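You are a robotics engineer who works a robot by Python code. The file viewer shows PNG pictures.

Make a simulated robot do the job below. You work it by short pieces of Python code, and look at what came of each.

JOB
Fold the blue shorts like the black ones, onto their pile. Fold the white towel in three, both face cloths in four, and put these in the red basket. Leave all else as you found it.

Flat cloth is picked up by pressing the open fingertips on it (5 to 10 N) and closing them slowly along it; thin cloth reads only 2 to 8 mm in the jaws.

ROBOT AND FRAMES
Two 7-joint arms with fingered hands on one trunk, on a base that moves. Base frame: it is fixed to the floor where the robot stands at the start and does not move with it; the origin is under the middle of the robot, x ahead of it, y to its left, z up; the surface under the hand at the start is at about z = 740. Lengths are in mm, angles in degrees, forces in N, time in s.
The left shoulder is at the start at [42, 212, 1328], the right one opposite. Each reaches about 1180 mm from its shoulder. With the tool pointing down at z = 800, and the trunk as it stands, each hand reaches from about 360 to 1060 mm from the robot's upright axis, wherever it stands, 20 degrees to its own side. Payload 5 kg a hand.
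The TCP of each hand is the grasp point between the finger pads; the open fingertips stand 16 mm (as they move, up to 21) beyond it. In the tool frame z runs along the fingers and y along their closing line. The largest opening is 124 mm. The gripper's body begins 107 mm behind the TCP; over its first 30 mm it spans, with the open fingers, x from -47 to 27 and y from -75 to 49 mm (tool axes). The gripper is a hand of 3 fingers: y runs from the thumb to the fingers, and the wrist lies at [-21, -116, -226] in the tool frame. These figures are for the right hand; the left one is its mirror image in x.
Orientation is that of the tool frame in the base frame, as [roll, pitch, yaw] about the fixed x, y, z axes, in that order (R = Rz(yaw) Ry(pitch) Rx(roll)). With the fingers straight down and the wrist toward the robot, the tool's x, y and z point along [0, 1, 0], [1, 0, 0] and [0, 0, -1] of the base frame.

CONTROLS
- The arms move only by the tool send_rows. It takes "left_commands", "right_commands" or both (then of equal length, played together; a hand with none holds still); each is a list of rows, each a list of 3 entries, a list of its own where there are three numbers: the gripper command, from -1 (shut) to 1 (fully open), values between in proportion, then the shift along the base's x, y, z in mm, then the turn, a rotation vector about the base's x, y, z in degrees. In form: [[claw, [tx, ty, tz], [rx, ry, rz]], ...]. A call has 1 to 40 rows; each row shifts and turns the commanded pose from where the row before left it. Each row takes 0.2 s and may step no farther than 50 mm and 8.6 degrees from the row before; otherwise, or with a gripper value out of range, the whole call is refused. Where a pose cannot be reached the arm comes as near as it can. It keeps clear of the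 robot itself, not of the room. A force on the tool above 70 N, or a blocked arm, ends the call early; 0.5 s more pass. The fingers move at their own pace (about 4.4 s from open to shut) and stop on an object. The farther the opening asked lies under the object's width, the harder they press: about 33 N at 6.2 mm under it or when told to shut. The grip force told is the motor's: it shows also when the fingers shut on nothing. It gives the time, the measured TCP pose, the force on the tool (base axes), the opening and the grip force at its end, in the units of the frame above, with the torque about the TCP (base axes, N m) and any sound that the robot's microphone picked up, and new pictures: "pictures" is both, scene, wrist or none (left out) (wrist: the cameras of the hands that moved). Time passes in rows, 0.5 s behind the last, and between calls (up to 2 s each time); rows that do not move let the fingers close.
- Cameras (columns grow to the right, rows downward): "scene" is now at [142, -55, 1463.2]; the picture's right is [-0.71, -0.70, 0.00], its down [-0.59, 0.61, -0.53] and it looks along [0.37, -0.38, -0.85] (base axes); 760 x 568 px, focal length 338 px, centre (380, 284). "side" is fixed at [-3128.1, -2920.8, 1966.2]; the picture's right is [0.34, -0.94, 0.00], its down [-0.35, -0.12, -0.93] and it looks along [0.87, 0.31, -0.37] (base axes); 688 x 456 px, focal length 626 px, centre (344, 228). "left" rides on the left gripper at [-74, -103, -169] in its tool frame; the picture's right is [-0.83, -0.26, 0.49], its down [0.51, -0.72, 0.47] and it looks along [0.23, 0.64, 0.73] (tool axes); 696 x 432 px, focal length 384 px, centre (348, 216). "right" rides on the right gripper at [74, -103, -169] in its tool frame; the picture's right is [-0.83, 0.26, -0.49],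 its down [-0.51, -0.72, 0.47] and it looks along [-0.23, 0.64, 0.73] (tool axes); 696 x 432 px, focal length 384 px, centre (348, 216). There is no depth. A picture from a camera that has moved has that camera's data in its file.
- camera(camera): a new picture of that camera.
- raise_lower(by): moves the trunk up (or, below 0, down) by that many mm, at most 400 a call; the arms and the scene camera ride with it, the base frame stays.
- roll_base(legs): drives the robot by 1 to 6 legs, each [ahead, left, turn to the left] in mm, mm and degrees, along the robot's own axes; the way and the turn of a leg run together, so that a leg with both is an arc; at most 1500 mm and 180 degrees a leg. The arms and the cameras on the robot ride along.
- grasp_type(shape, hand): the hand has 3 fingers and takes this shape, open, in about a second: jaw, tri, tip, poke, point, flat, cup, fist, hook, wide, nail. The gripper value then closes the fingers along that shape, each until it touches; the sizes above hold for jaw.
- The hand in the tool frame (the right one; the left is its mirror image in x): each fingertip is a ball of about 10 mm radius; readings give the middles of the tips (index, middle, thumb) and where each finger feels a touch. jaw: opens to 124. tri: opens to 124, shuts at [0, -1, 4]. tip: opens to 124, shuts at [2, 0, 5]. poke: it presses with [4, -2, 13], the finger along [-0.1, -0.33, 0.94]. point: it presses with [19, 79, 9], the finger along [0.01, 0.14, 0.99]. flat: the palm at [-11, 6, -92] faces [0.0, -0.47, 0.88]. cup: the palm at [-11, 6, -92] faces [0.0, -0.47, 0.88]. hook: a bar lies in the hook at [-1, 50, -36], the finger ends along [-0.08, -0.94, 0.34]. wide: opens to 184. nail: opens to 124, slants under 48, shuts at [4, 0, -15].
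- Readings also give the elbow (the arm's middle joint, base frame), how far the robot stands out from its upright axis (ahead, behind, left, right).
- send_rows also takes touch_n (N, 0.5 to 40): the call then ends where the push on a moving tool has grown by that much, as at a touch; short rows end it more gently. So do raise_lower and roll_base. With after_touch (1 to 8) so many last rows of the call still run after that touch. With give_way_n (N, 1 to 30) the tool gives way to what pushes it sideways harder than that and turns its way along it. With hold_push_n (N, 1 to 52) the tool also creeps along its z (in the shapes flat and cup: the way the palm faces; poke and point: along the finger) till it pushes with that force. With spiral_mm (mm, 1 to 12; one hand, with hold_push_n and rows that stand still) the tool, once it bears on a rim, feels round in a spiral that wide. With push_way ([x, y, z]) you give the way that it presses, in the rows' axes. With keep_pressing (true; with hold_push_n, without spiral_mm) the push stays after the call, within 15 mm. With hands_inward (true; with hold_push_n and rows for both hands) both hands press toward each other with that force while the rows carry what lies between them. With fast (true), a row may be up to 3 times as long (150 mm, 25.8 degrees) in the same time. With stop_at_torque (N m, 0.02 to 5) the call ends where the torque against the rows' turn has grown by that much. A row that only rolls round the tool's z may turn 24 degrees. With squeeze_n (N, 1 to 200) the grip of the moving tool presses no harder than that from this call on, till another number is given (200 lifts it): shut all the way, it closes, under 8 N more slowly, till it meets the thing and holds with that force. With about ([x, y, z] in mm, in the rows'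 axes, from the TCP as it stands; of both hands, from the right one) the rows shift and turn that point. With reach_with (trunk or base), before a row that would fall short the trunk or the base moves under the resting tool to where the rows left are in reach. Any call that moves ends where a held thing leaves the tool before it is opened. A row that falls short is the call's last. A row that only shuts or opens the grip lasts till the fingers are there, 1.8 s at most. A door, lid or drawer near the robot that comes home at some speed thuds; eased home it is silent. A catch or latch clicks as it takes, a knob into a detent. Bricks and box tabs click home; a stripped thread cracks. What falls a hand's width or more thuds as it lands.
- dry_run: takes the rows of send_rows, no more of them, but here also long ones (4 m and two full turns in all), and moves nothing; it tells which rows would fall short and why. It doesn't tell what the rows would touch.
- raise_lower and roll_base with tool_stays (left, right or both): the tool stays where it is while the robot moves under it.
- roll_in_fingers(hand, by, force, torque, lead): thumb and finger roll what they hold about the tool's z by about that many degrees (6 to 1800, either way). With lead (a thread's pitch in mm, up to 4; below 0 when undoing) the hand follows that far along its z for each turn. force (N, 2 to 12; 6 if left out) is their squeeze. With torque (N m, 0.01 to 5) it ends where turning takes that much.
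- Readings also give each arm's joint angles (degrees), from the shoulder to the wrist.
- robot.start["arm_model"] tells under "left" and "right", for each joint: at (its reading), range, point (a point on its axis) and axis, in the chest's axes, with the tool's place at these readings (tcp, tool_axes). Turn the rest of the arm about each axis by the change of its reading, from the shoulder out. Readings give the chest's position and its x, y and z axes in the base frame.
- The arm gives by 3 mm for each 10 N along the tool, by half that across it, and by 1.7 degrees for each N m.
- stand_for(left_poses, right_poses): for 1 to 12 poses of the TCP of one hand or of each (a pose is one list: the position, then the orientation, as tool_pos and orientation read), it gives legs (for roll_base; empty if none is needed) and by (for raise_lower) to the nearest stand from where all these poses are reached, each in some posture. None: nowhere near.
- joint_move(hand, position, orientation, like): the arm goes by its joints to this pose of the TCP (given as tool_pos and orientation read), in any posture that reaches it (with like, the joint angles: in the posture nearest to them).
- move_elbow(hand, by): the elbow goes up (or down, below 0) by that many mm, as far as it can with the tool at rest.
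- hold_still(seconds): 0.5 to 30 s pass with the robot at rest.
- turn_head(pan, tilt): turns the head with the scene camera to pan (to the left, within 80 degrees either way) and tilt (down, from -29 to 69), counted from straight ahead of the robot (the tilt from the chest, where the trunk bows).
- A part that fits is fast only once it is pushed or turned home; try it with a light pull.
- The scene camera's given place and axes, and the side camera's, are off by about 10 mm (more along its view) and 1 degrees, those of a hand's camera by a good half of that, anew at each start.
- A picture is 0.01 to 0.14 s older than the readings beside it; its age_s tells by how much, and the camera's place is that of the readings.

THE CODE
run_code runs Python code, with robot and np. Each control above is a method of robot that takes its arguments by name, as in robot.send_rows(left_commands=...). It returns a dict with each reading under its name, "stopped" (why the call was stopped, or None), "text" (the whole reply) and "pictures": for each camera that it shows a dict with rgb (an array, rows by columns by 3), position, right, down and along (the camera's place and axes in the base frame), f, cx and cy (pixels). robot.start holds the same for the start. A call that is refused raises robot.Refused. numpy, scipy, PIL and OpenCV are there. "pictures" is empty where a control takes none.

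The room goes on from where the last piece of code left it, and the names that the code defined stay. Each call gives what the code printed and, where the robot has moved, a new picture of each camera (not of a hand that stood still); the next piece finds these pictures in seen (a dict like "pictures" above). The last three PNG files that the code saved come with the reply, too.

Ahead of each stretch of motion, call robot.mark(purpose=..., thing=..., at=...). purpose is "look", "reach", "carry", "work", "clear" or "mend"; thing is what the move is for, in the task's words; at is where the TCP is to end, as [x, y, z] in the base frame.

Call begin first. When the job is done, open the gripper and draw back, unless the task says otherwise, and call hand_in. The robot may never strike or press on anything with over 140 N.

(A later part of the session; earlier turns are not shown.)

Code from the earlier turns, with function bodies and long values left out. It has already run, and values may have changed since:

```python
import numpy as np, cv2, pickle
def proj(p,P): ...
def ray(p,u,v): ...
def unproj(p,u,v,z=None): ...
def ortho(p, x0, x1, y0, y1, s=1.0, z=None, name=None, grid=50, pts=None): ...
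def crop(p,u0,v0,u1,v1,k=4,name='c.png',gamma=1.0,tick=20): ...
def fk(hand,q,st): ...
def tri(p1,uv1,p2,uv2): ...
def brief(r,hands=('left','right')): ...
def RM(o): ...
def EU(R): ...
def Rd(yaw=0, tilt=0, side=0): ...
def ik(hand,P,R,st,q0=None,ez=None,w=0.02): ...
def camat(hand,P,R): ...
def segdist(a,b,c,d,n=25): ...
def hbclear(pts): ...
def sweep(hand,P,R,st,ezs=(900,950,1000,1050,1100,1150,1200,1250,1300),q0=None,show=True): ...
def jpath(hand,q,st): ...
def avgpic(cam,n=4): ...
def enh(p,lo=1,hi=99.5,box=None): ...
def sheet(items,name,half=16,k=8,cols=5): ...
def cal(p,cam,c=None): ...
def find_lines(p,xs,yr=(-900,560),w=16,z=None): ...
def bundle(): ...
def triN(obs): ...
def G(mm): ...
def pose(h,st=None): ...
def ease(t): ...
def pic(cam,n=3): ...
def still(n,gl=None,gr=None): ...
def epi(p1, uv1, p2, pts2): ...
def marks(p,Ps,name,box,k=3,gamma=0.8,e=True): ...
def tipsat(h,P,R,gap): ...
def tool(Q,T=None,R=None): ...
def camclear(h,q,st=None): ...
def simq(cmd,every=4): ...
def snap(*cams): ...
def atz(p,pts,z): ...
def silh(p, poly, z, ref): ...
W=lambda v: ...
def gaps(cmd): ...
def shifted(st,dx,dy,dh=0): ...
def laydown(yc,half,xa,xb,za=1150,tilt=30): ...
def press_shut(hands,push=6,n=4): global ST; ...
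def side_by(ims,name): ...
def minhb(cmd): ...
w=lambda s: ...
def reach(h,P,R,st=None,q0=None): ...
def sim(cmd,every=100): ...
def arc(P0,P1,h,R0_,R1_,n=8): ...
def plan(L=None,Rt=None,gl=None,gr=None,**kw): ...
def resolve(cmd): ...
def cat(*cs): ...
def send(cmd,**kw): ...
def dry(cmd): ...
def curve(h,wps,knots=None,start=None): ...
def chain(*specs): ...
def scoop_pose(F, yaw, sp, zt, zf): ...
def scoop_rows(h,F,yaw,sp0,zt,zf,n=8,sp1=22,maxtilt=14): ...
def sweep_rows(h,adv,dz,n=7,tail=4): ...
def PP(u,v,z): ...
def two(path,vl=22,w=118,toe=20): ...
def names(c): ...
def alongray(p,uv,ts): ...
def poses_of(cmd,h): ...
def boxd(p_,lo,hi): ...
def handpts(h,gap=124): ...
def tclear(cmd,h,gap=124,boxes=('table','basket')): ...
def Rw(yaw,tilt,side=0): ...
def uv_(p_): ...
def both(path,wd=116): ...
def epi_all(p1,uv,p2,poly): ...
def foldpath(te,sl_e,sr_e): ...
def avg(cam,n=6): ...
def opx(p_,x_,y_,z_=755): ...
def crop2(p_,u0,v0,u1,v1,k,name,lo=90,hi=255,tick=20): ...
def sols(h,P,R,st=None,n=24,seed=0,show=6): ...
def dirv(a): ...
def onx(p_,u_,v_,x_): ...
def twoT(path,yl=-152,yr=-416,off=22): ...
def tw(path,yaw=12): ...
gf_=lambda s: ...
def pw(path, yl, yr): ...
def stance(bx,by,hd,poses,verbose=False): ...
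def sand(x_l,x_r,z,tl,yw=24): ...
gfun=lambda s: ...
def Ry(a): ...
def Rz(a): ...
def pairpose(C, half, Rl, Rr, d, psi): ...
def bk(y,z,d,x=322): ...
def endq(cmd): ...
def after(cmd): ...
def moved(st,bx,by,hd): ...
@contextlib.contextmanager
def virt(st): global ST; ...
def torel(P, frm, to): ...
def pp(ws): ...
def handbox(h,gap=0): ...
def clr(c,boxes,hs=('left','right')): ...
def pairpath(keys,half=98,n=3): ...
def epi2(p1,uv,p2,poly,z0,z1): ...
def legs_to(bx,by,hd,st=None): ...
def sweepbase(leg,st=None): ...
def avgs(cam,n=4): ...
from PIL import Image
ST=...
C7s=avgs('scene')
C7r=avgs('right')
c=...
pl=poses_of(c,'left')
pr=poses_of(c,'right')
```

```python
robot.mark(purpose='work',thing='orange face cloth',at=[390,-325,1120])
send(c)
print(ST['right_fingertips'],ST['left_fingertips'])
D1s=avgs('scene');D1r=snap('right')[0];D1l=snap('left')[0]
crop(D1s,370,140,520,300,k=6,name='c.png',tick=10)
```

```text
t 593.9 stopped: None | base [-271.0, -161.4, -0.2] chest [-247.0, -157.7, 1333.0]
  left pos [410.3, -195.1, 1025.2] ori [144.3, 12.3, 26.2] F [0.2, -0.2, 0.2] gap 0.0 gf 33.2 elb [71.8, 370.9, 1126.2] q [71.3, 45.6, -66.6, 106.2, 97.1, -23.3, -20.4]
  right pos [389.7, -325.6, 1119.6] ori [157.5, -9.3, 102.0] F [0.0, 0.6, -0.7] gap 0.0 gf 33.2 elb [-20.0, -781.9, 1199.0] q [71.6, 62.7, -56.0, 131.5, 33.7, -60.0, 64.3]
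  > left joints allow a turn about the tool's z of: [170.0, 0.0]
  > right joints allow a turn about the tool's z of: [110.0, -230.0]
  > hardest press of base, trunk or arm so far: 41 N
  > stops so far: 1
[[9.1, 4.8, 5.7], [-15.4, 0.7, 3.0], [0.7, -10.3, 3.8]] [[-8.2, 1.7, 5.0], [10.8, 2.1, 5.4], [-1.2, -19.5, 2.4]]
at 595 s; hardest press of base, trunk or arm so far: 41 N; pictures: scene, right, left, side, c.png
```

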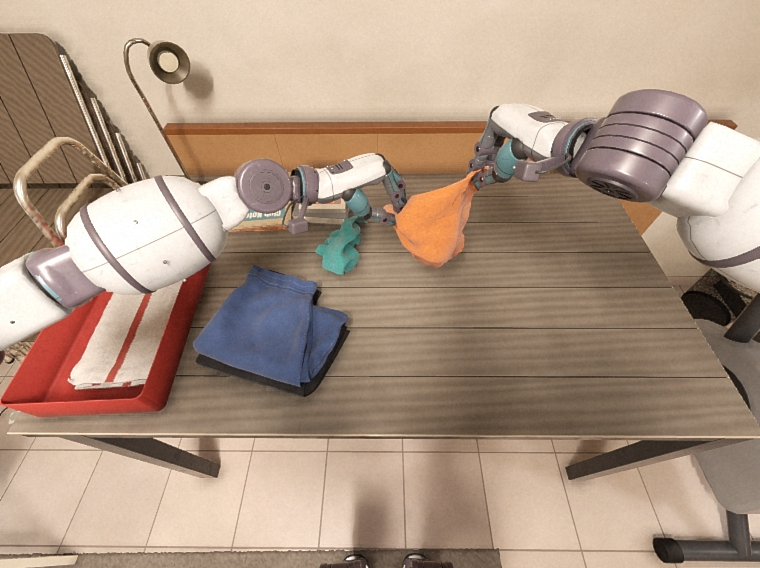

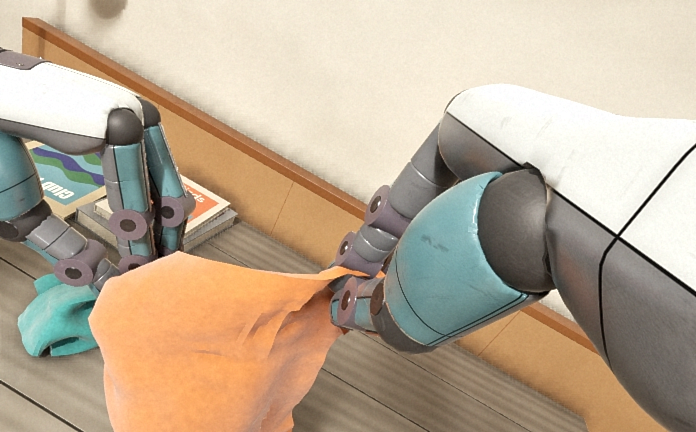

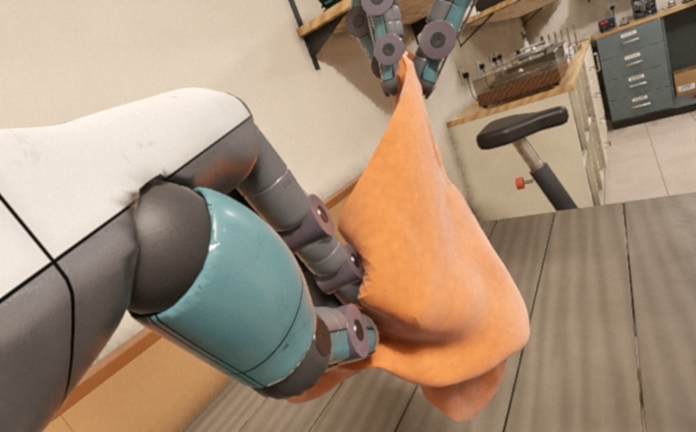

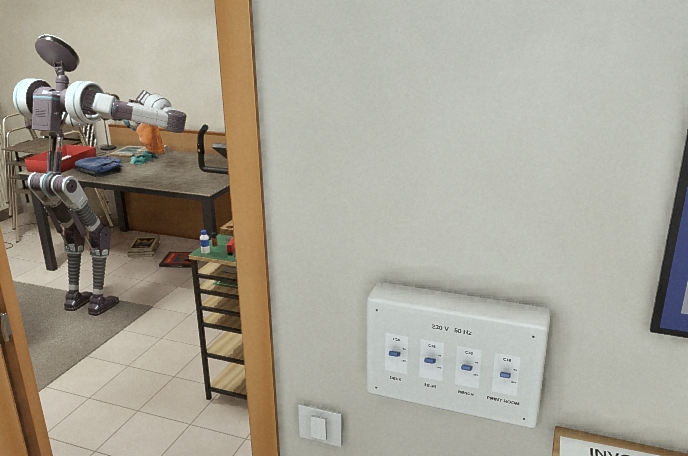

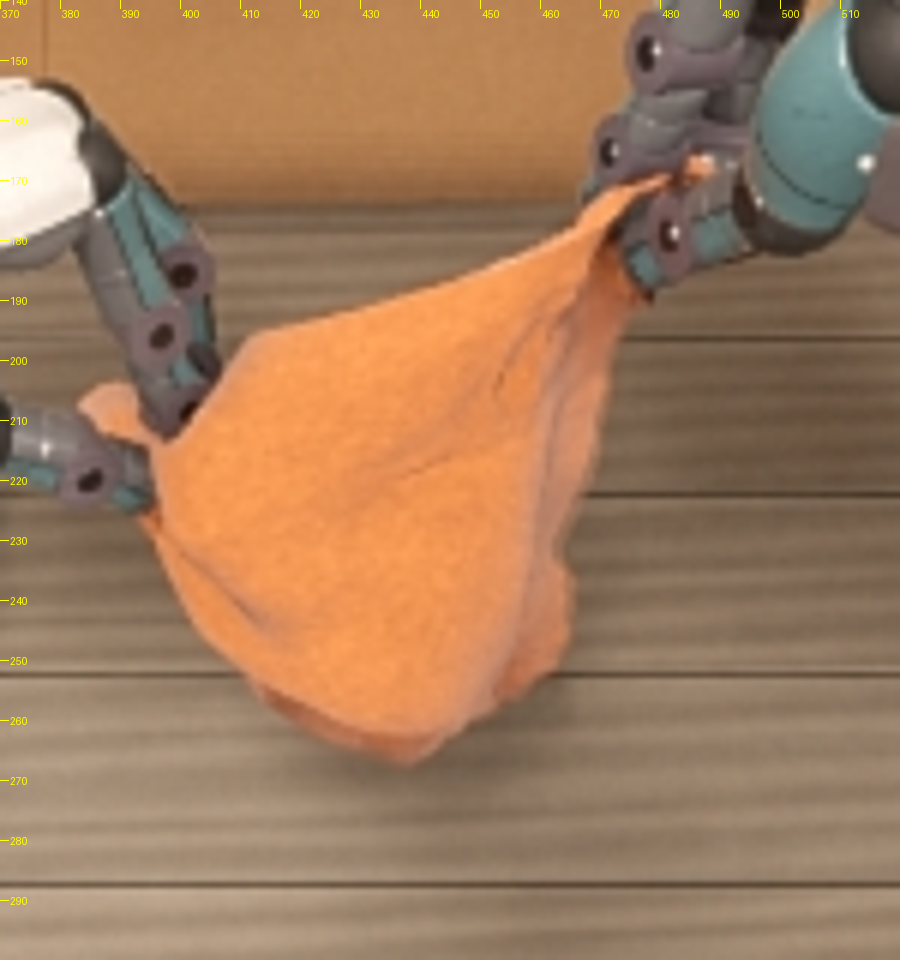

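```python
Pl,Rl=pose('left')
c=chain({'left_commands':[[G(38),[0,0,0],[0,0,0]]]},
        dict(L=[(Pl-35*Rl[:,2],Rl),([405,-150,1000],Rw(-32,15,-45)),([395,-165,945],Rw(-18,0,-68))],gl=G(38),v=26,knots=[0,.25,.62,1]))
ok=sim(c,3);print(dry(c))
if ok:
    robot.mark(purpose='reach',thing='orange face cloth',at=[395,-165,945])
    send(c)
    D2s=avgs('scene');D2r=avgs('right');D2l=avgs('left')
    crop(D2s,370,140,520,300,k=6,name='c.png',tick=10)
    Image.fromarray(D2l['rgb']).resize((1392,864),Image.LANCZOS).save('l.png')
```

```text
left 2 [ 410. -192. 1033.] [ 72.  46. -66. 107.  97. -24. -20.] elb [  71.  374. 1131.]
   left 5 [ 407. -176. 1053.] [ 72.  48. -65. 108.  99. -25. -20.] elb [  65.  387. 1141.]
   left 8 [ 406. -157. 1028.] [ 72.  49. -67. 105. 104. -27.  -7.] elb [  59.  392. 1143.]
   left 11 [ 404. -150.  989.] [ 70.  48. -68. 101. 111. -28.   3.] elb [  53.  388. 1127.]
   left 14 [ 398. -158.  957.] [ 64.  47. -66.  98. 118. -25.   7.] elb [  37.  380. 1095.]
   left 17 [ 395. -165.  945.] [ 62.  46. -66.  98. 121. -24.  10.] elb [  32.  375. 1082.]
  rows 18 {'err': 0, 'hb': 221, 'arms': 102, 'cam': 81, 'low': 212}
18 rows: every row is in reach
True
t 600.0 stopped: None | base [-271.0, -161.4, -0.2] chest [-247.0, -157.7, 1333.0]
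  left pos [394.9, -165.2, 944.4] ori [-179.8, 68.1, 72.2] F [0.2, 0.9, 0.0] gap 38.9 gf 0.0 elb [32.0, 375.0, 1081.1] q [61.5, 46.1, -65.8, 97.5, 120.5, -23.9, 9.7]
  > left joints allow a turn about the tool's z of: [170.0, -190.0]
  > hardest press of base, trunk or arm so far: 41 N
  > stops so far: 1
at 602 s; hardest press of base, trunk or arm so far: 41 N; pictures: scene, left, side, c.png, l.png
```

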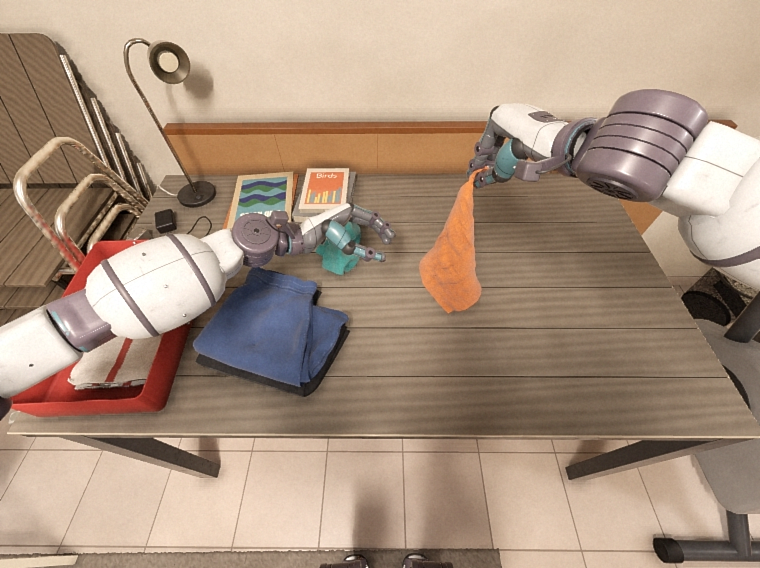

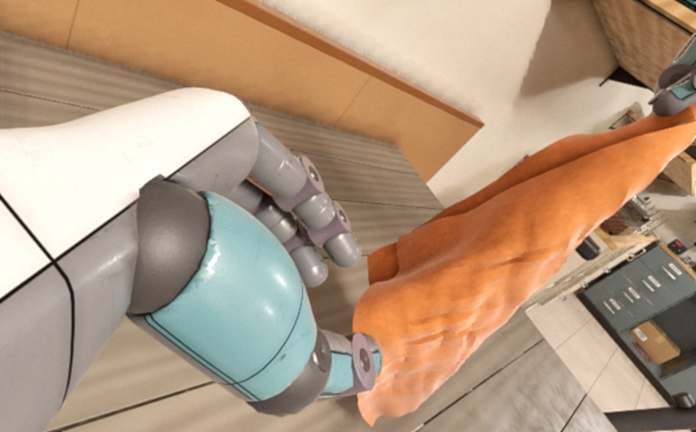

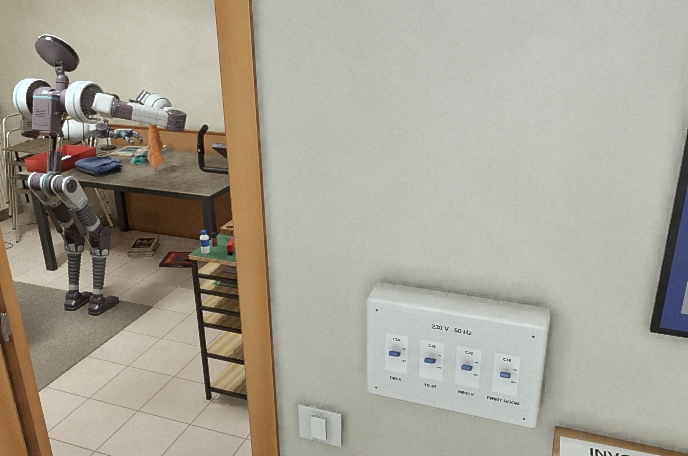

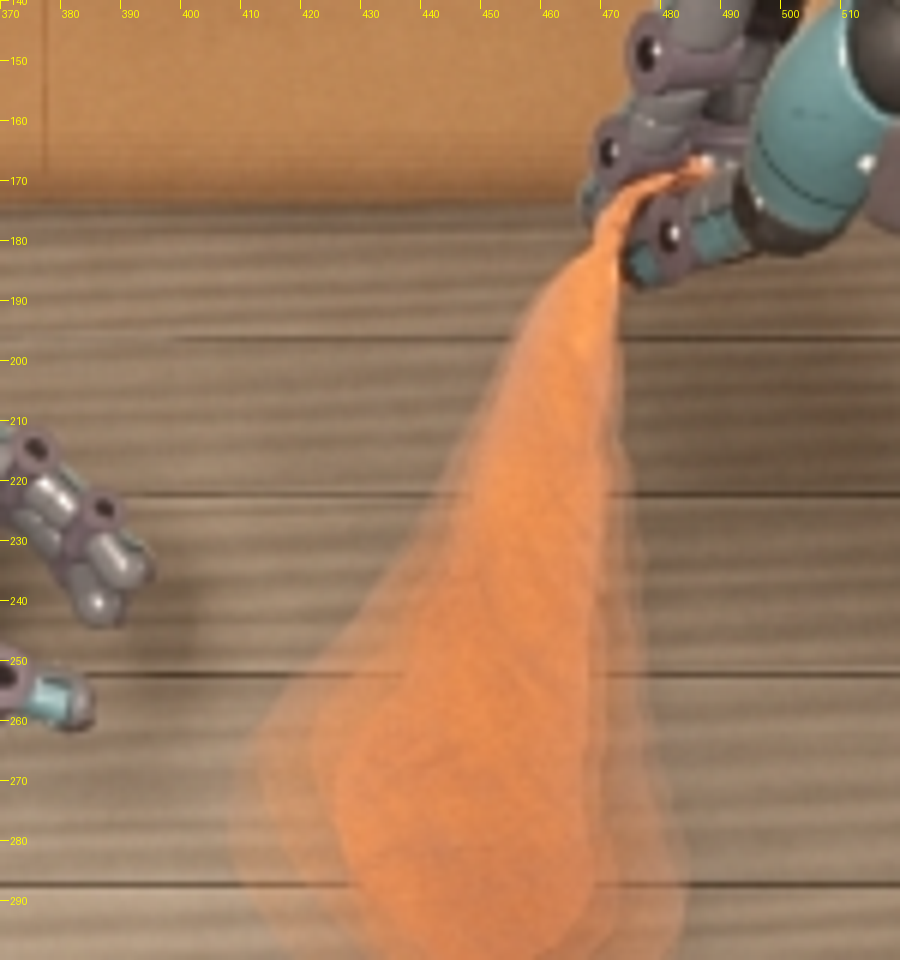

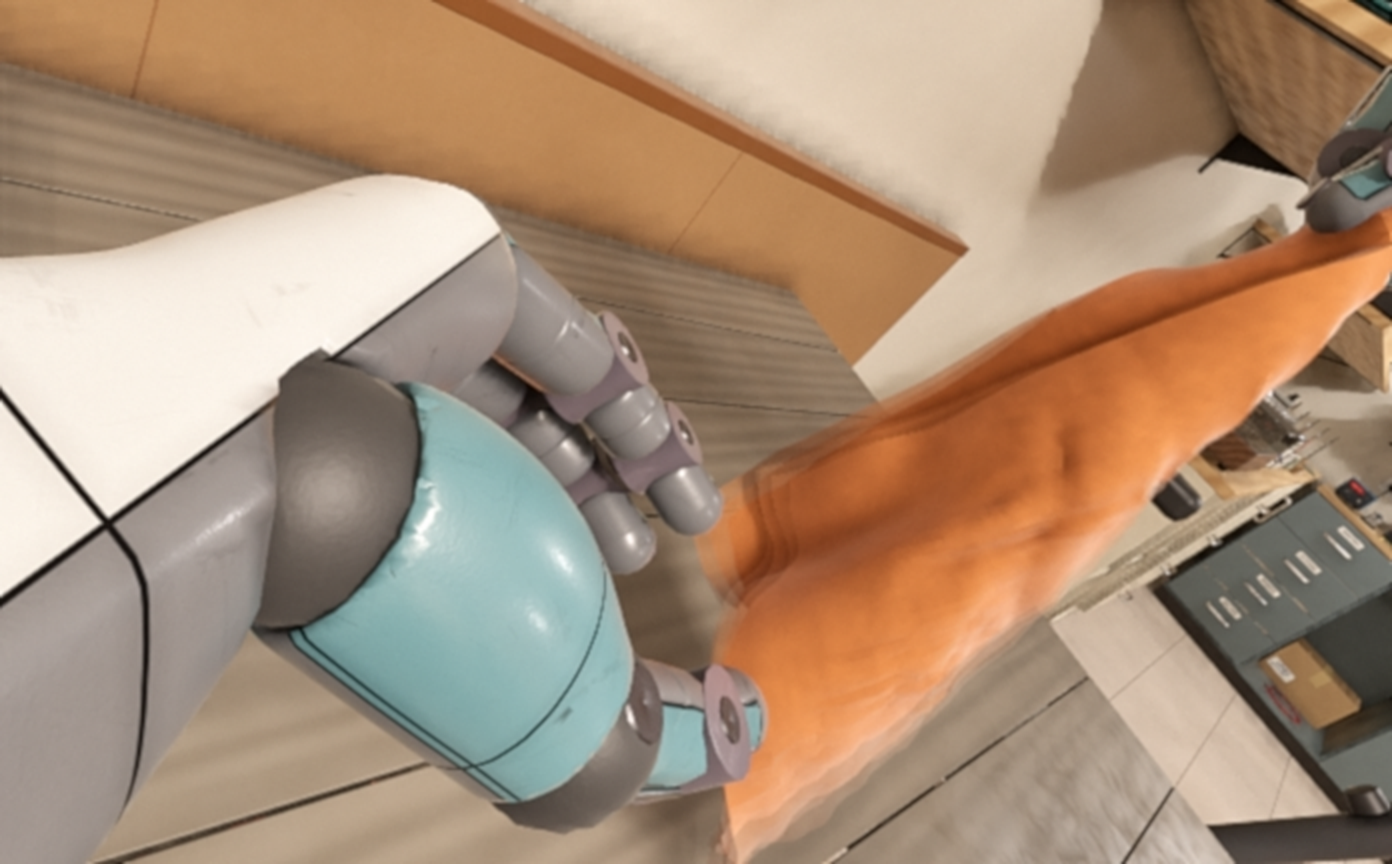

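```python
ST=robot.hold_still(seconds=2.0)
D2s=avgs('scene');D2r=avgs('right');D2l=avgs('left')
crop(D2s,370,150,520,330,k=6,name='c.png',tick=10)
crop(D2l,300,80,696,432,k=3,name='l.png',gamma=.8)
Image.fromarray(D2r['rgb']).resize((1392,864),Image.LANCZOS).save('r.png')
```

```text
at 607 s; hardest press of base, trunk or arm so far: 41 N; pictures: scene, side, c.png, l.png, r.png
```

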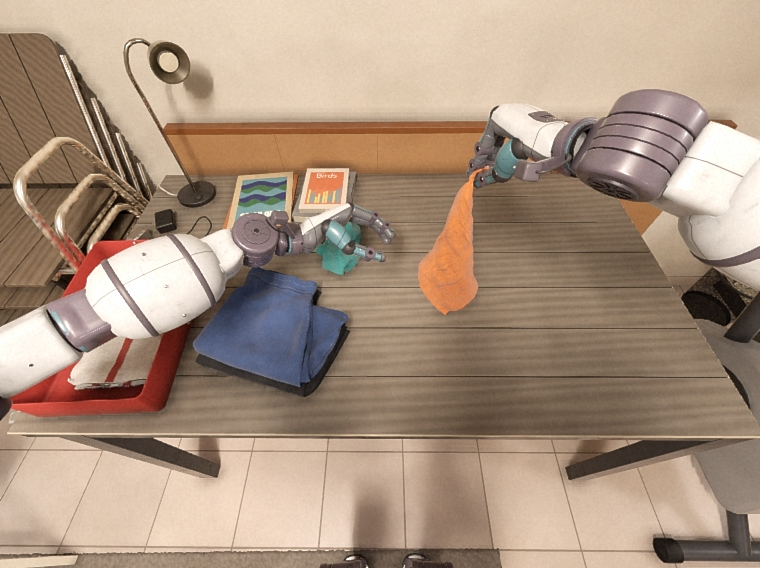

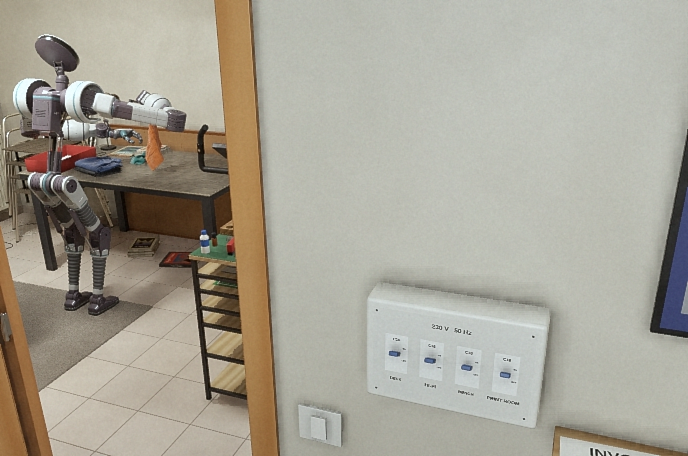

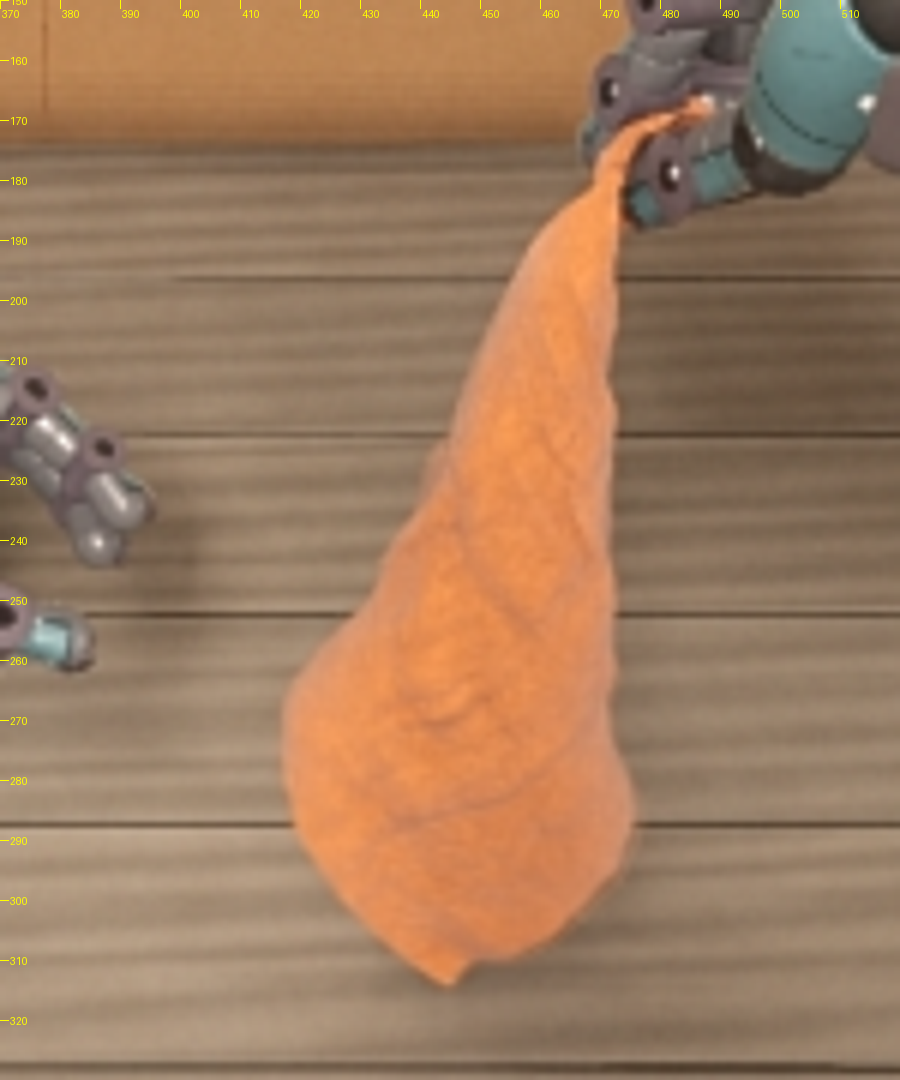

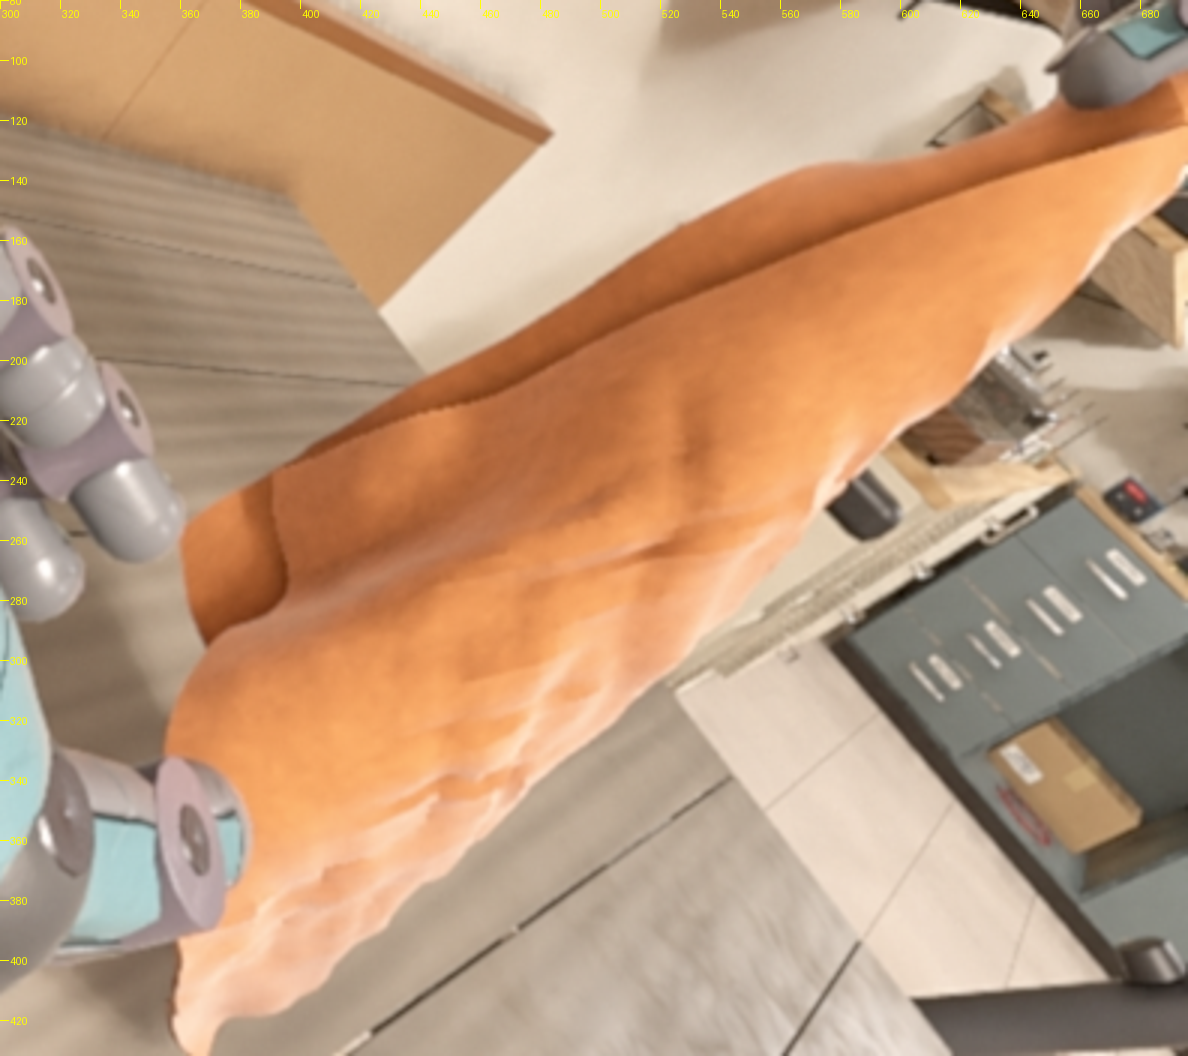

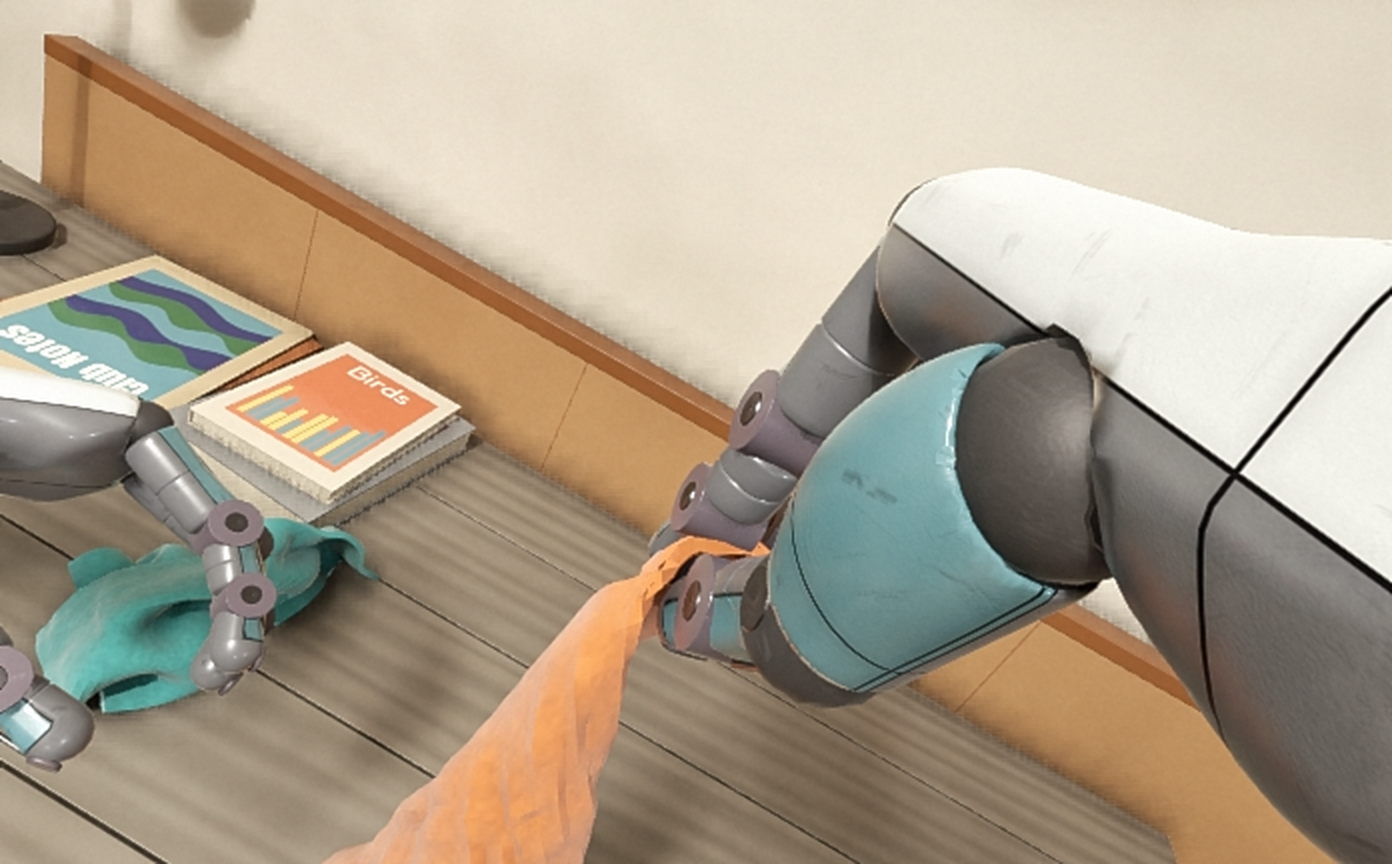

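```python
Pr,Rr=pose('right')
for nm,uv in (('P5',(391,238)),('P4',(361,255)),('bend',(395,275)),('fold',(356,325)),('edge',(450,216)),('edge2',(520,180))):
    for y in (-270,-290,-310,-330,-350,-370):
        d=ray(D2l,*uv);q=D2l['position']+d*(y-D2l['position'][1])/d[1]
        print(nm,q.round(),round(np.linalg.norm(q-Pr)),proj(D2s,q)[0].round(),proj(D2r,q)[0].round())
print('low',triN([(D2l,(366,431)),(D2s,(445,314))]))
sd=[robot.camera(camera='side')['pictures']['side'] for _ in range(4)]
D2d=dict(sd[0]);D2d['rgb']=np.mean([p_['rgb'] for p_ in sd],0).astype('u1')
I=crop(D2d,120,110,190,180,k=14,name='c.png',tick=10)
```

```text
P5 [ 441. -270.  932.] 202 [431. 232.] [225. 374.]
P5 [ 449. -290.  921.] 210 [439. 233.] [245. 385.]
P5 [ 457. -310.  910.] 220 [446. 234.] [264. 396.]
P5 [ 465. -330.  899.] 233 [454. 234.] [282. 406.]
P5 [ 473. -350.  888.] 247 [461. 235.] [299. 416.]
P5 [ 481. -370.  877.] 263 [468. 236.] [314. 425.]
P4 [ 449. -270.  898.] 236 [429. 240.] [220. 389.]
P4 [ 457. -290.  885.] 247 [436. 241.] [238. 400.]
P4 [ 466. -310.  871.] 260 [443. 242.] [256. 411.]
P4 [ 474. -330.  857.] 276 [450. 244.] [272. 420.]
P4 [ 483. -350.  844.] 292 [457. 245.] [287. 430.]
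P4 [ 491. -370.  830.] 310 [463. 246.] [301. 438.]
bend [ 415. -270.  916.] 212 [431. 245.] [204. 407.]
bend [ 421. -290.  904.] 221 [439. 247.] [224. 421.]
bend [ 427. -310.  892.] 231 [447. 248.] [243. 434.]
bend [ 433. -330.  880.] 244 [454. 250.] [261. 446.]
bend [ 440. -350.  867.] 258 [461. 251.] [278. 457.]
bend [ 446. -370.  855.] 274 [468. 253.] [294. 468.]
fold [ 405. -270.  855.] 270 [429. 266.] [180. 455.]
fold [ 410. -290.  838.] 284 [436. 269.] [198. 469.]
fold [ 415. -310.  821.] 300 [443. 272.] [215. 483.]
fold [ 421. -330.  804.] 317 [450. 274.] [231. 496.]
fold [ 426. -350.  787.] 335 [456. 276.] [246. 508.]
fold [ 431. -370.  770.] 355 [463. 279.] [260. 520.]
edge [ 421. -270.  983.] 151 [434. 221.] [230. 354.]
edge [ 428. -290.  976.] 153 [443. 221.] [253. 366.]
edge [ 434. -310.  969.] 158 [452. 222.] [275. 378.]
edge [ 441. -330.  961.] 166 [460. 222.] [296. 389.]
edge [ 447. -350.  954.] 177 [468. 222.] [316. 399.]
edge [ 454. -370.  947.] 189 [476. 222.] [335. 409.]
edge2 [ 408. -270. 1035.] 103 [439. 206.] [240. 321.]
edge2 [ 413. -290. 1032.] 98 [448. 205.] [268. 333.]
edge2 [ 419. -310. 1028.] 97 [458. 204.] [294. 345.]
edge2 [ 424. -330. 1025.] 101 [467. 204.] [319. 356.]
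edge2 [ 430. -350. 1022.] 108 [477. 203.] [343. 367.]
edge2 [ 435. -370. 1019.] 119 [486. 202.] [366. 377.]
low (array([ 329.5, -311.9,  765.1]), [[-0.0, 0.1], [0.0, -0.0]])
at 607 s; hardest press of base, trunk or arm so far: 41 N; pictures: c.png
```

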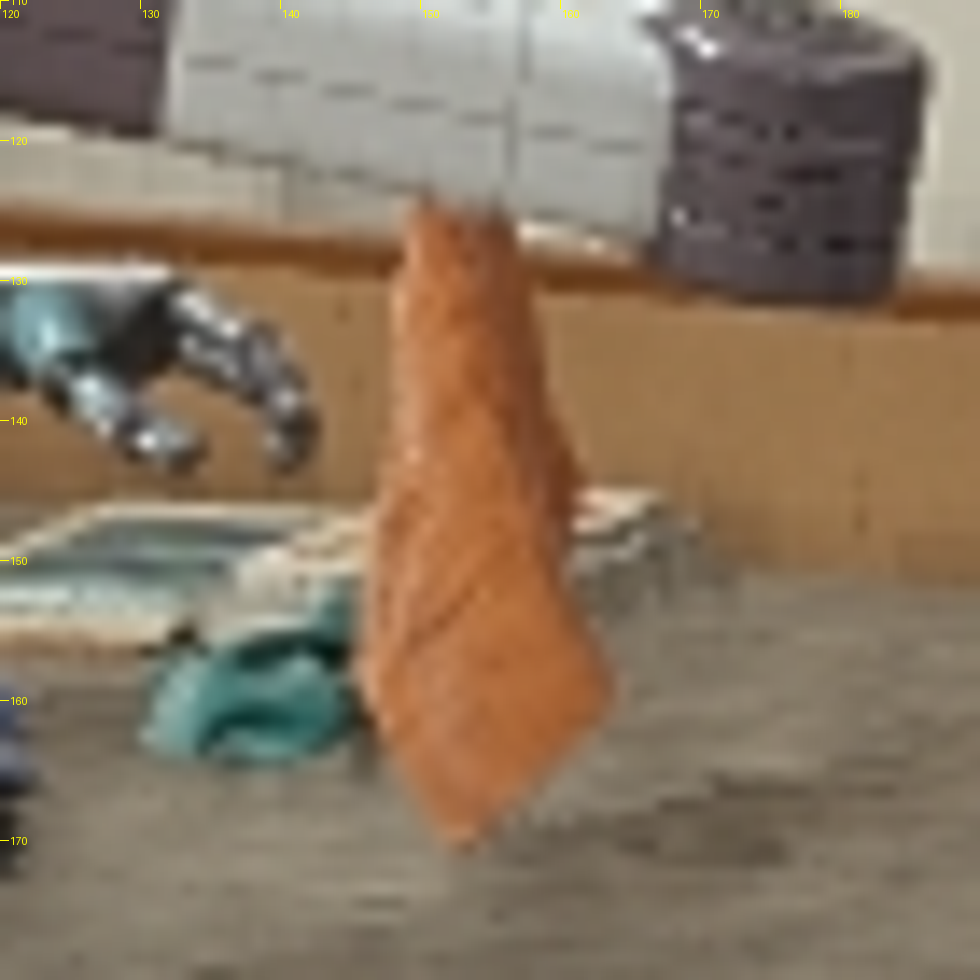

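```python
for P_,R_ in (([400,-320,1105],(85,22,10)),([400,-320,1105],(85,22,-15)),([380,-320,1105],(90,15,-15)),([380,-320,1105],(95,30,-20)),([380,-320,1105],(90,10,-30))):
    c=plan(Rt=[(P_,Rw(*R_))],w=6.5)
    print(R_,sim(c))
```

```text
right 15 [ 400. -320. 1105.] [ 77.  50. -53.  92. 123. -73. -53.] elb [  61. -721. 1179.]
  rows 16 {'err': 0, 'hb': 207, 'arms': 176, 'cam': 35, 'low': 211}
(85, 22, 10) True
   right 14 [ 400. -320. 1105.] [ 77.  61. -58. 109. 113. -47. -57.] elb [  -2. -776. 1213.]
  rows 15 {'err': 0, 'hb': 205, 'arms': 176, 'cam': 57, 'low': 211}
(85, 22, -15) True
   right 15 [ 380. -320. 1105.] [ 80.  61. -60. 110. 110. -54. -56.] elb [   9. -773. 1224.]
  rows 16 {'err': 0, 'hb': 206, 'arms': 177, 'cam': 55, 'low': 211}
(90, 15, -15) True
   right 15 [ 380. -320. 1105.] [ 68.  62. -51. 108. 127. -48. -76.] elb [ -24. -779. 1184.]
  rows 16 {'err': 0, 'hb': 197, 'arms': 177, 'cam': 56, 'low': 211}
(95, 30, -20) True
   right 16 [ 380. -320. 1105.] [ 86.  66. -69. 120.  94. -41. -51.] elb [ -16. -793. 1254.]
  rows 17 {'err': 0, 'hb': 207, 'arms': 177, 'cam': 57, 'low': 211}
(90, 10, -30) True
at 607 s; hardest press of base, trunk or arm so far: 41 N; pictures: none, as the robot has not moved
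```

```python
c=plan(Rt=[([400,-325,1110],Rw(90,14,-20))],w=5.2,tail=3)
if sim(c):
    robot.mark(purpose='carry',thing='orange face cloth',at=[400,-325,1110])
    send(c)
    D3s=avgs('scene');D3r=avgs('right');D3l=avgs('left')
    crop(D3s,370,150,520,330,k=6,name='c.png',tick=10)
    crop(D3l,300,80,696,432,k=3,name='l.png',gamma=.8)
```

```text
right 22 [ 400. -325. 1110.] [ 82.  61. -62. 110. 107. -51. -57.] elb [   9. -775. 1232.]
  rows 23 {'err': 0, 'hb': 208, 'arms': 183, 'cam': 56, 'low': 211}
t 612.3 stopped: None | base [-271.0, -161.4, -0.2] chest [-246.7, -157.6, 1332.5]
  right pos [400.7, -325.2, 1110.7] ori [165.2, 19.2, 174.9] F [0.2, 0.4, 0.1] gap 0.0 gf 33.0 elb [10.0, -777.0, 1241.1] q [84.8, 61.7, -65.2, 110.2, 108.5, -49.5, -57.6]
  > right joints allow a turn about the tool's z of: [180.0, -150.0]
  > hardest press of base, trunk or arm so far: 41 N
  > stops so far: 1
at 612 s; hardest press of base, trunk or arm so far: 41 N; pictures: scene, right, side, c.png, l.png
```

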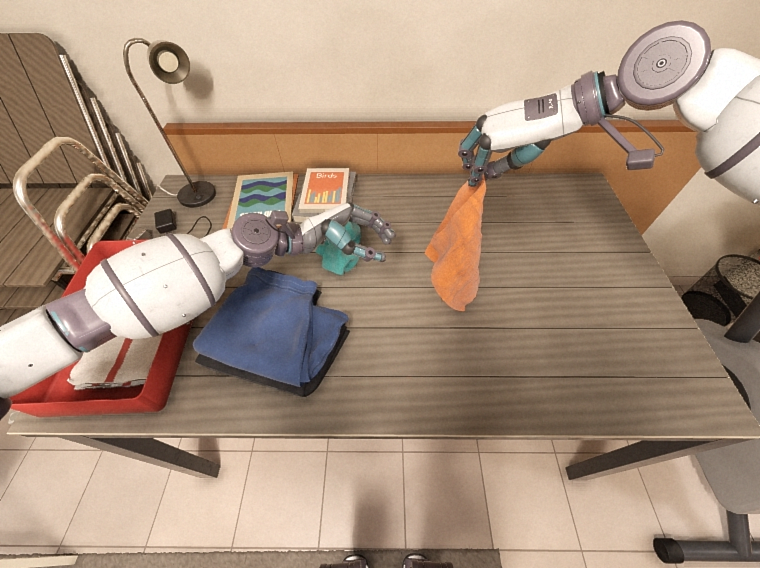

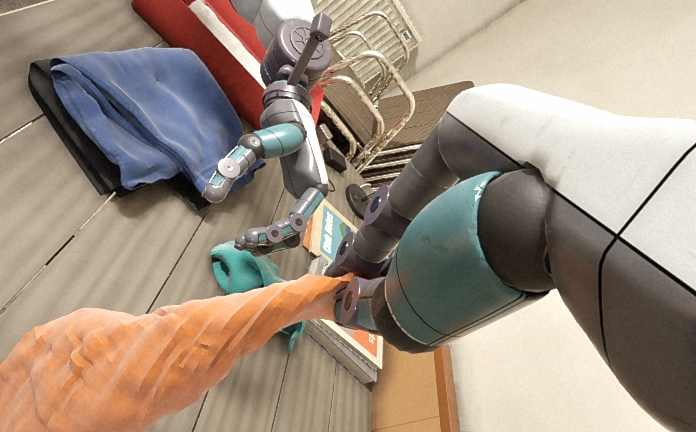

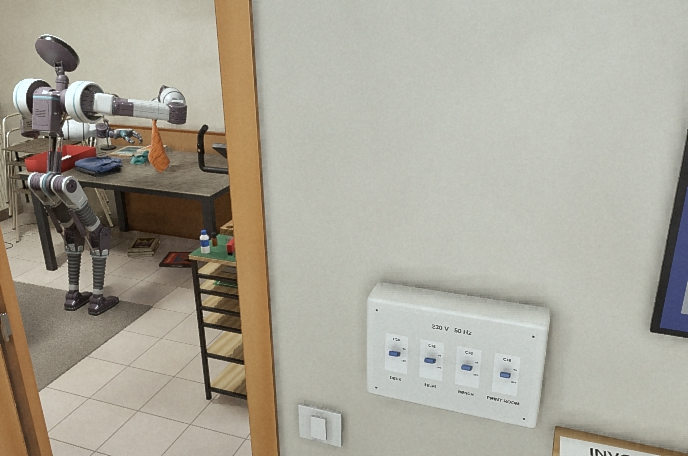

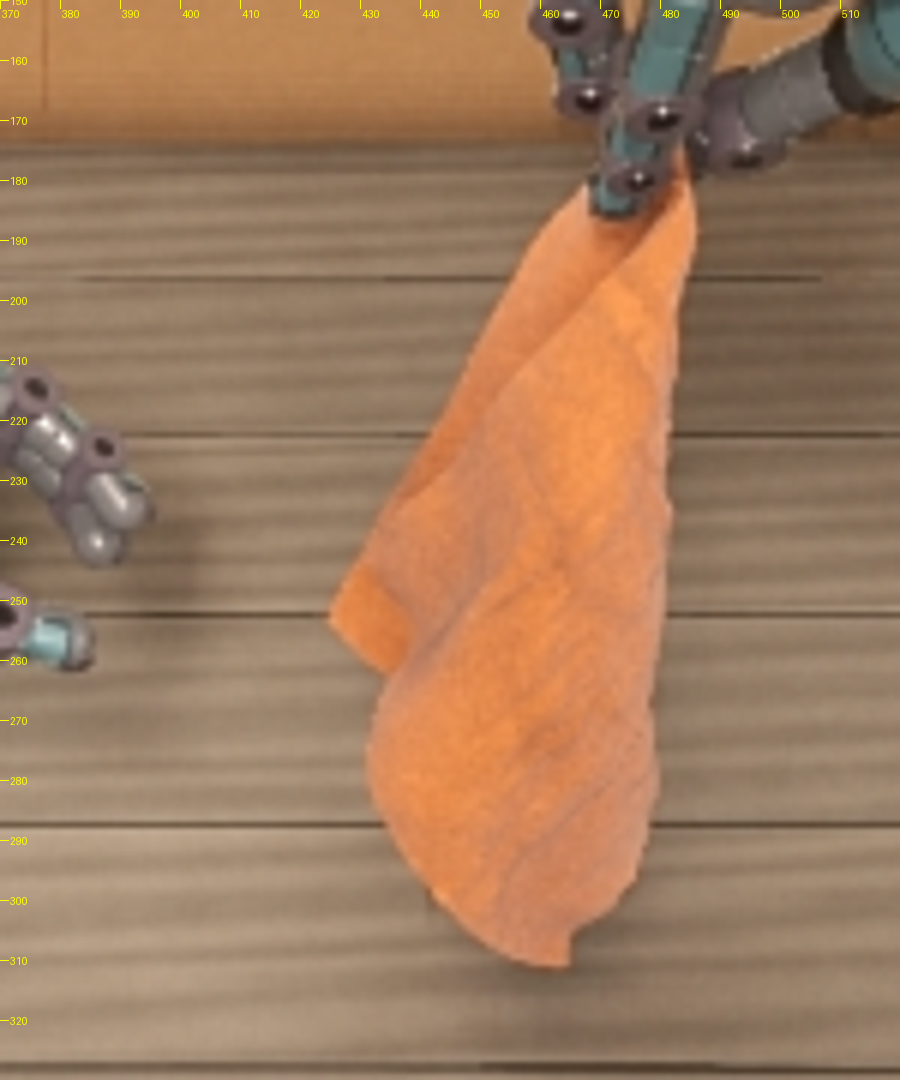

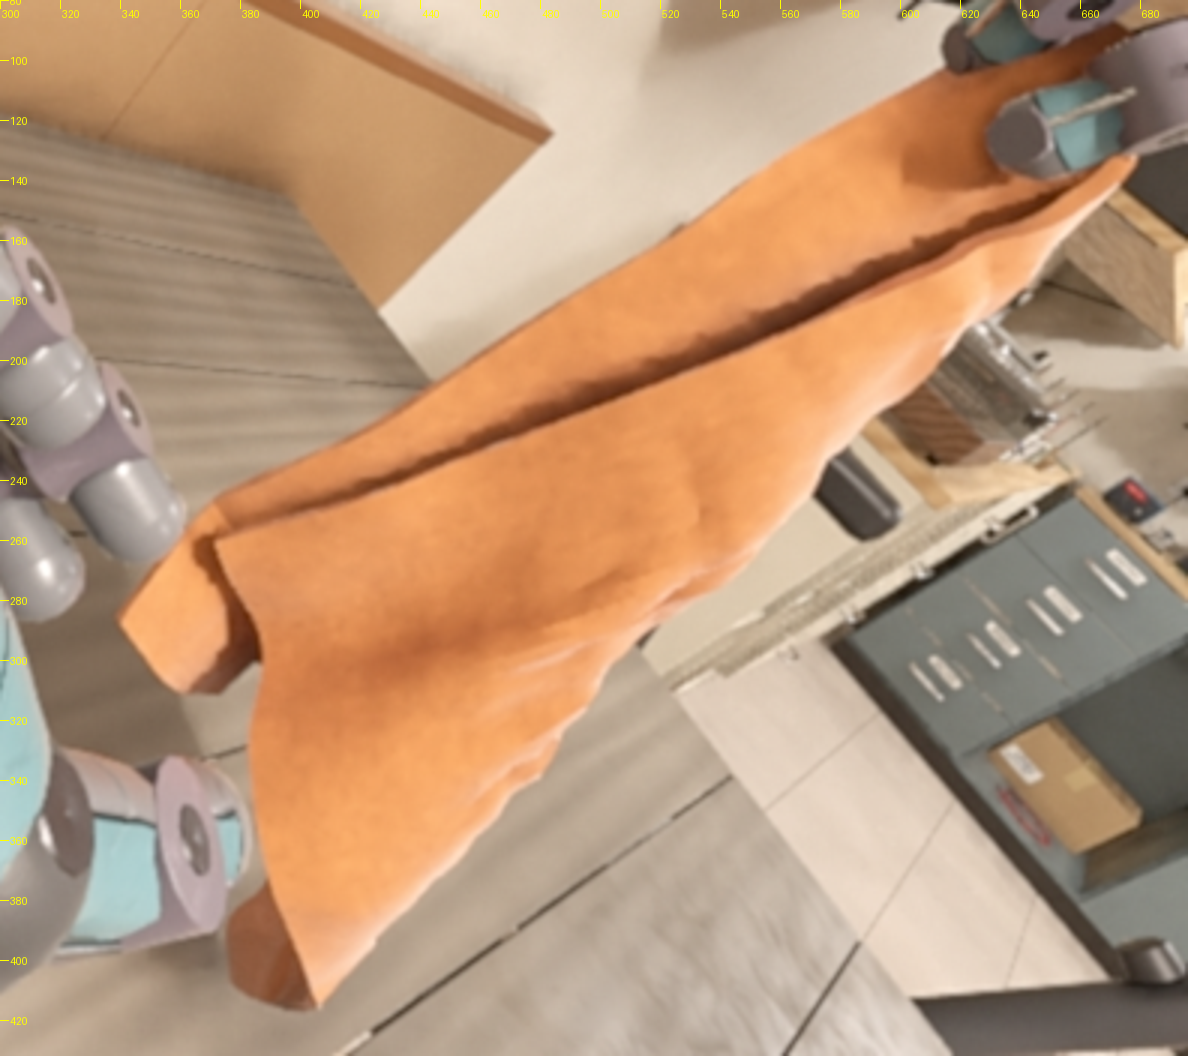

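```python
D3s=avgs('scene');D3r=avgs('right');D3l=avgs('left')
a=crop(D3s,410,165,500,275,k=9,name='c.png',tick=10,gamma=1.3)
b=crop(D3l,320,90,696,330,k=4,name='l.png',gamma=1.0)
e5l=[(372,260),(420,242),(480,220),(540,198),(600,172),(640,152),(677,132)]
e5s=[(430,244),(434,236.5),(438,232),(445,227),(452,216),(462,207),(472,197),(481,186),(485,180)]
e4l=[(339,287),(372,247),(420,224),(470,192),(525,155),(560,133),(615,103)]
e4s=[(425,253),(430,243),(437,229),(445,216),(452,202),(459,190),(468,180)]
print('P5',triN([(D3l,(372,260)),(D3s,(430,244))]),'P4',triN([(D3l,(339,287)),(D3s,(425,253))]))
for uv in e5s: print('e5',epi2(D3s,uv,D3l,e5l,850,1130))
for uv in e4s: print('e4',epi2(D3s,uv,D3l,e4l,850,1130))
for uv in [(433,270),(432,280),(436,292),(442,299)]: print('bot',epi2(D3s,uv,D3l,[(372,260),(385,285),(388,305),(383,335),(388,370),(396,395),(406,416)],760,950))
```

```text
P5 (array([ 437.1, -272. ,  901.4]), [[-0.6, 3.6], [0.3, -1.3]]) P4 (array([ 438.9, -263.9,  864.4]), [[-0.0, 0.1], [0.0, -0.1]])
e5 ([435.0, -272.0, 899.0], np.float64(7.2))
e5 ([431.0, -277.0, 927.0], np.float64(0.1))
e5 ([425.0, -282.0, 947.0], np.float64(0.0))
e5 ([420.0, -294.0, 967.0], np.float64(0.1))
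e5 ([404.0, -299.0, 1012.0], np.float64(0.1))
e5 ([397.0, -312.0, 1040.0], np.float64(0.3))
e5 ([390.0, -323.0, 1069.0], np.float64(0.3))
e5 ([385.0, -332.0, 1096.0], np.float64(0.1))
e5 ([384.0, -336.0, 1110.0], np.float64(0.4))
e4 ([439.0, -264.0, 864.0], np.float64(0.3))
e4 ([446.0, -274.0, 890.0], np.float64(0.0))
e4 ([441.0, -283.0, 940.0], np.float64(0.0))
e4 ([435.0, -293.0, 984.0], np.float64(0.0))
e4 ([431.0, -301.0, 1024.0], np.float64(0.1))
e4 ([427.0, -308.0, 1056.0], np.float64(0.2))
e4 ([426.0, -320.0, 1079.0], np.float64(0.0))
bot ([383.0, -276.0, 869.0], np.float64(0.2))
bot ([361.0, -273.0, 860.0], np.float64(0.2))
bot ([338.0, -281.0, 847.0], np.float64(0.0))
bot ([327.0, -294.0, 834.0], np.float64(0.2))
at 612 s; hardest press of base, trunk or arm so far: 41 N; pictures: c.png, l.png
```

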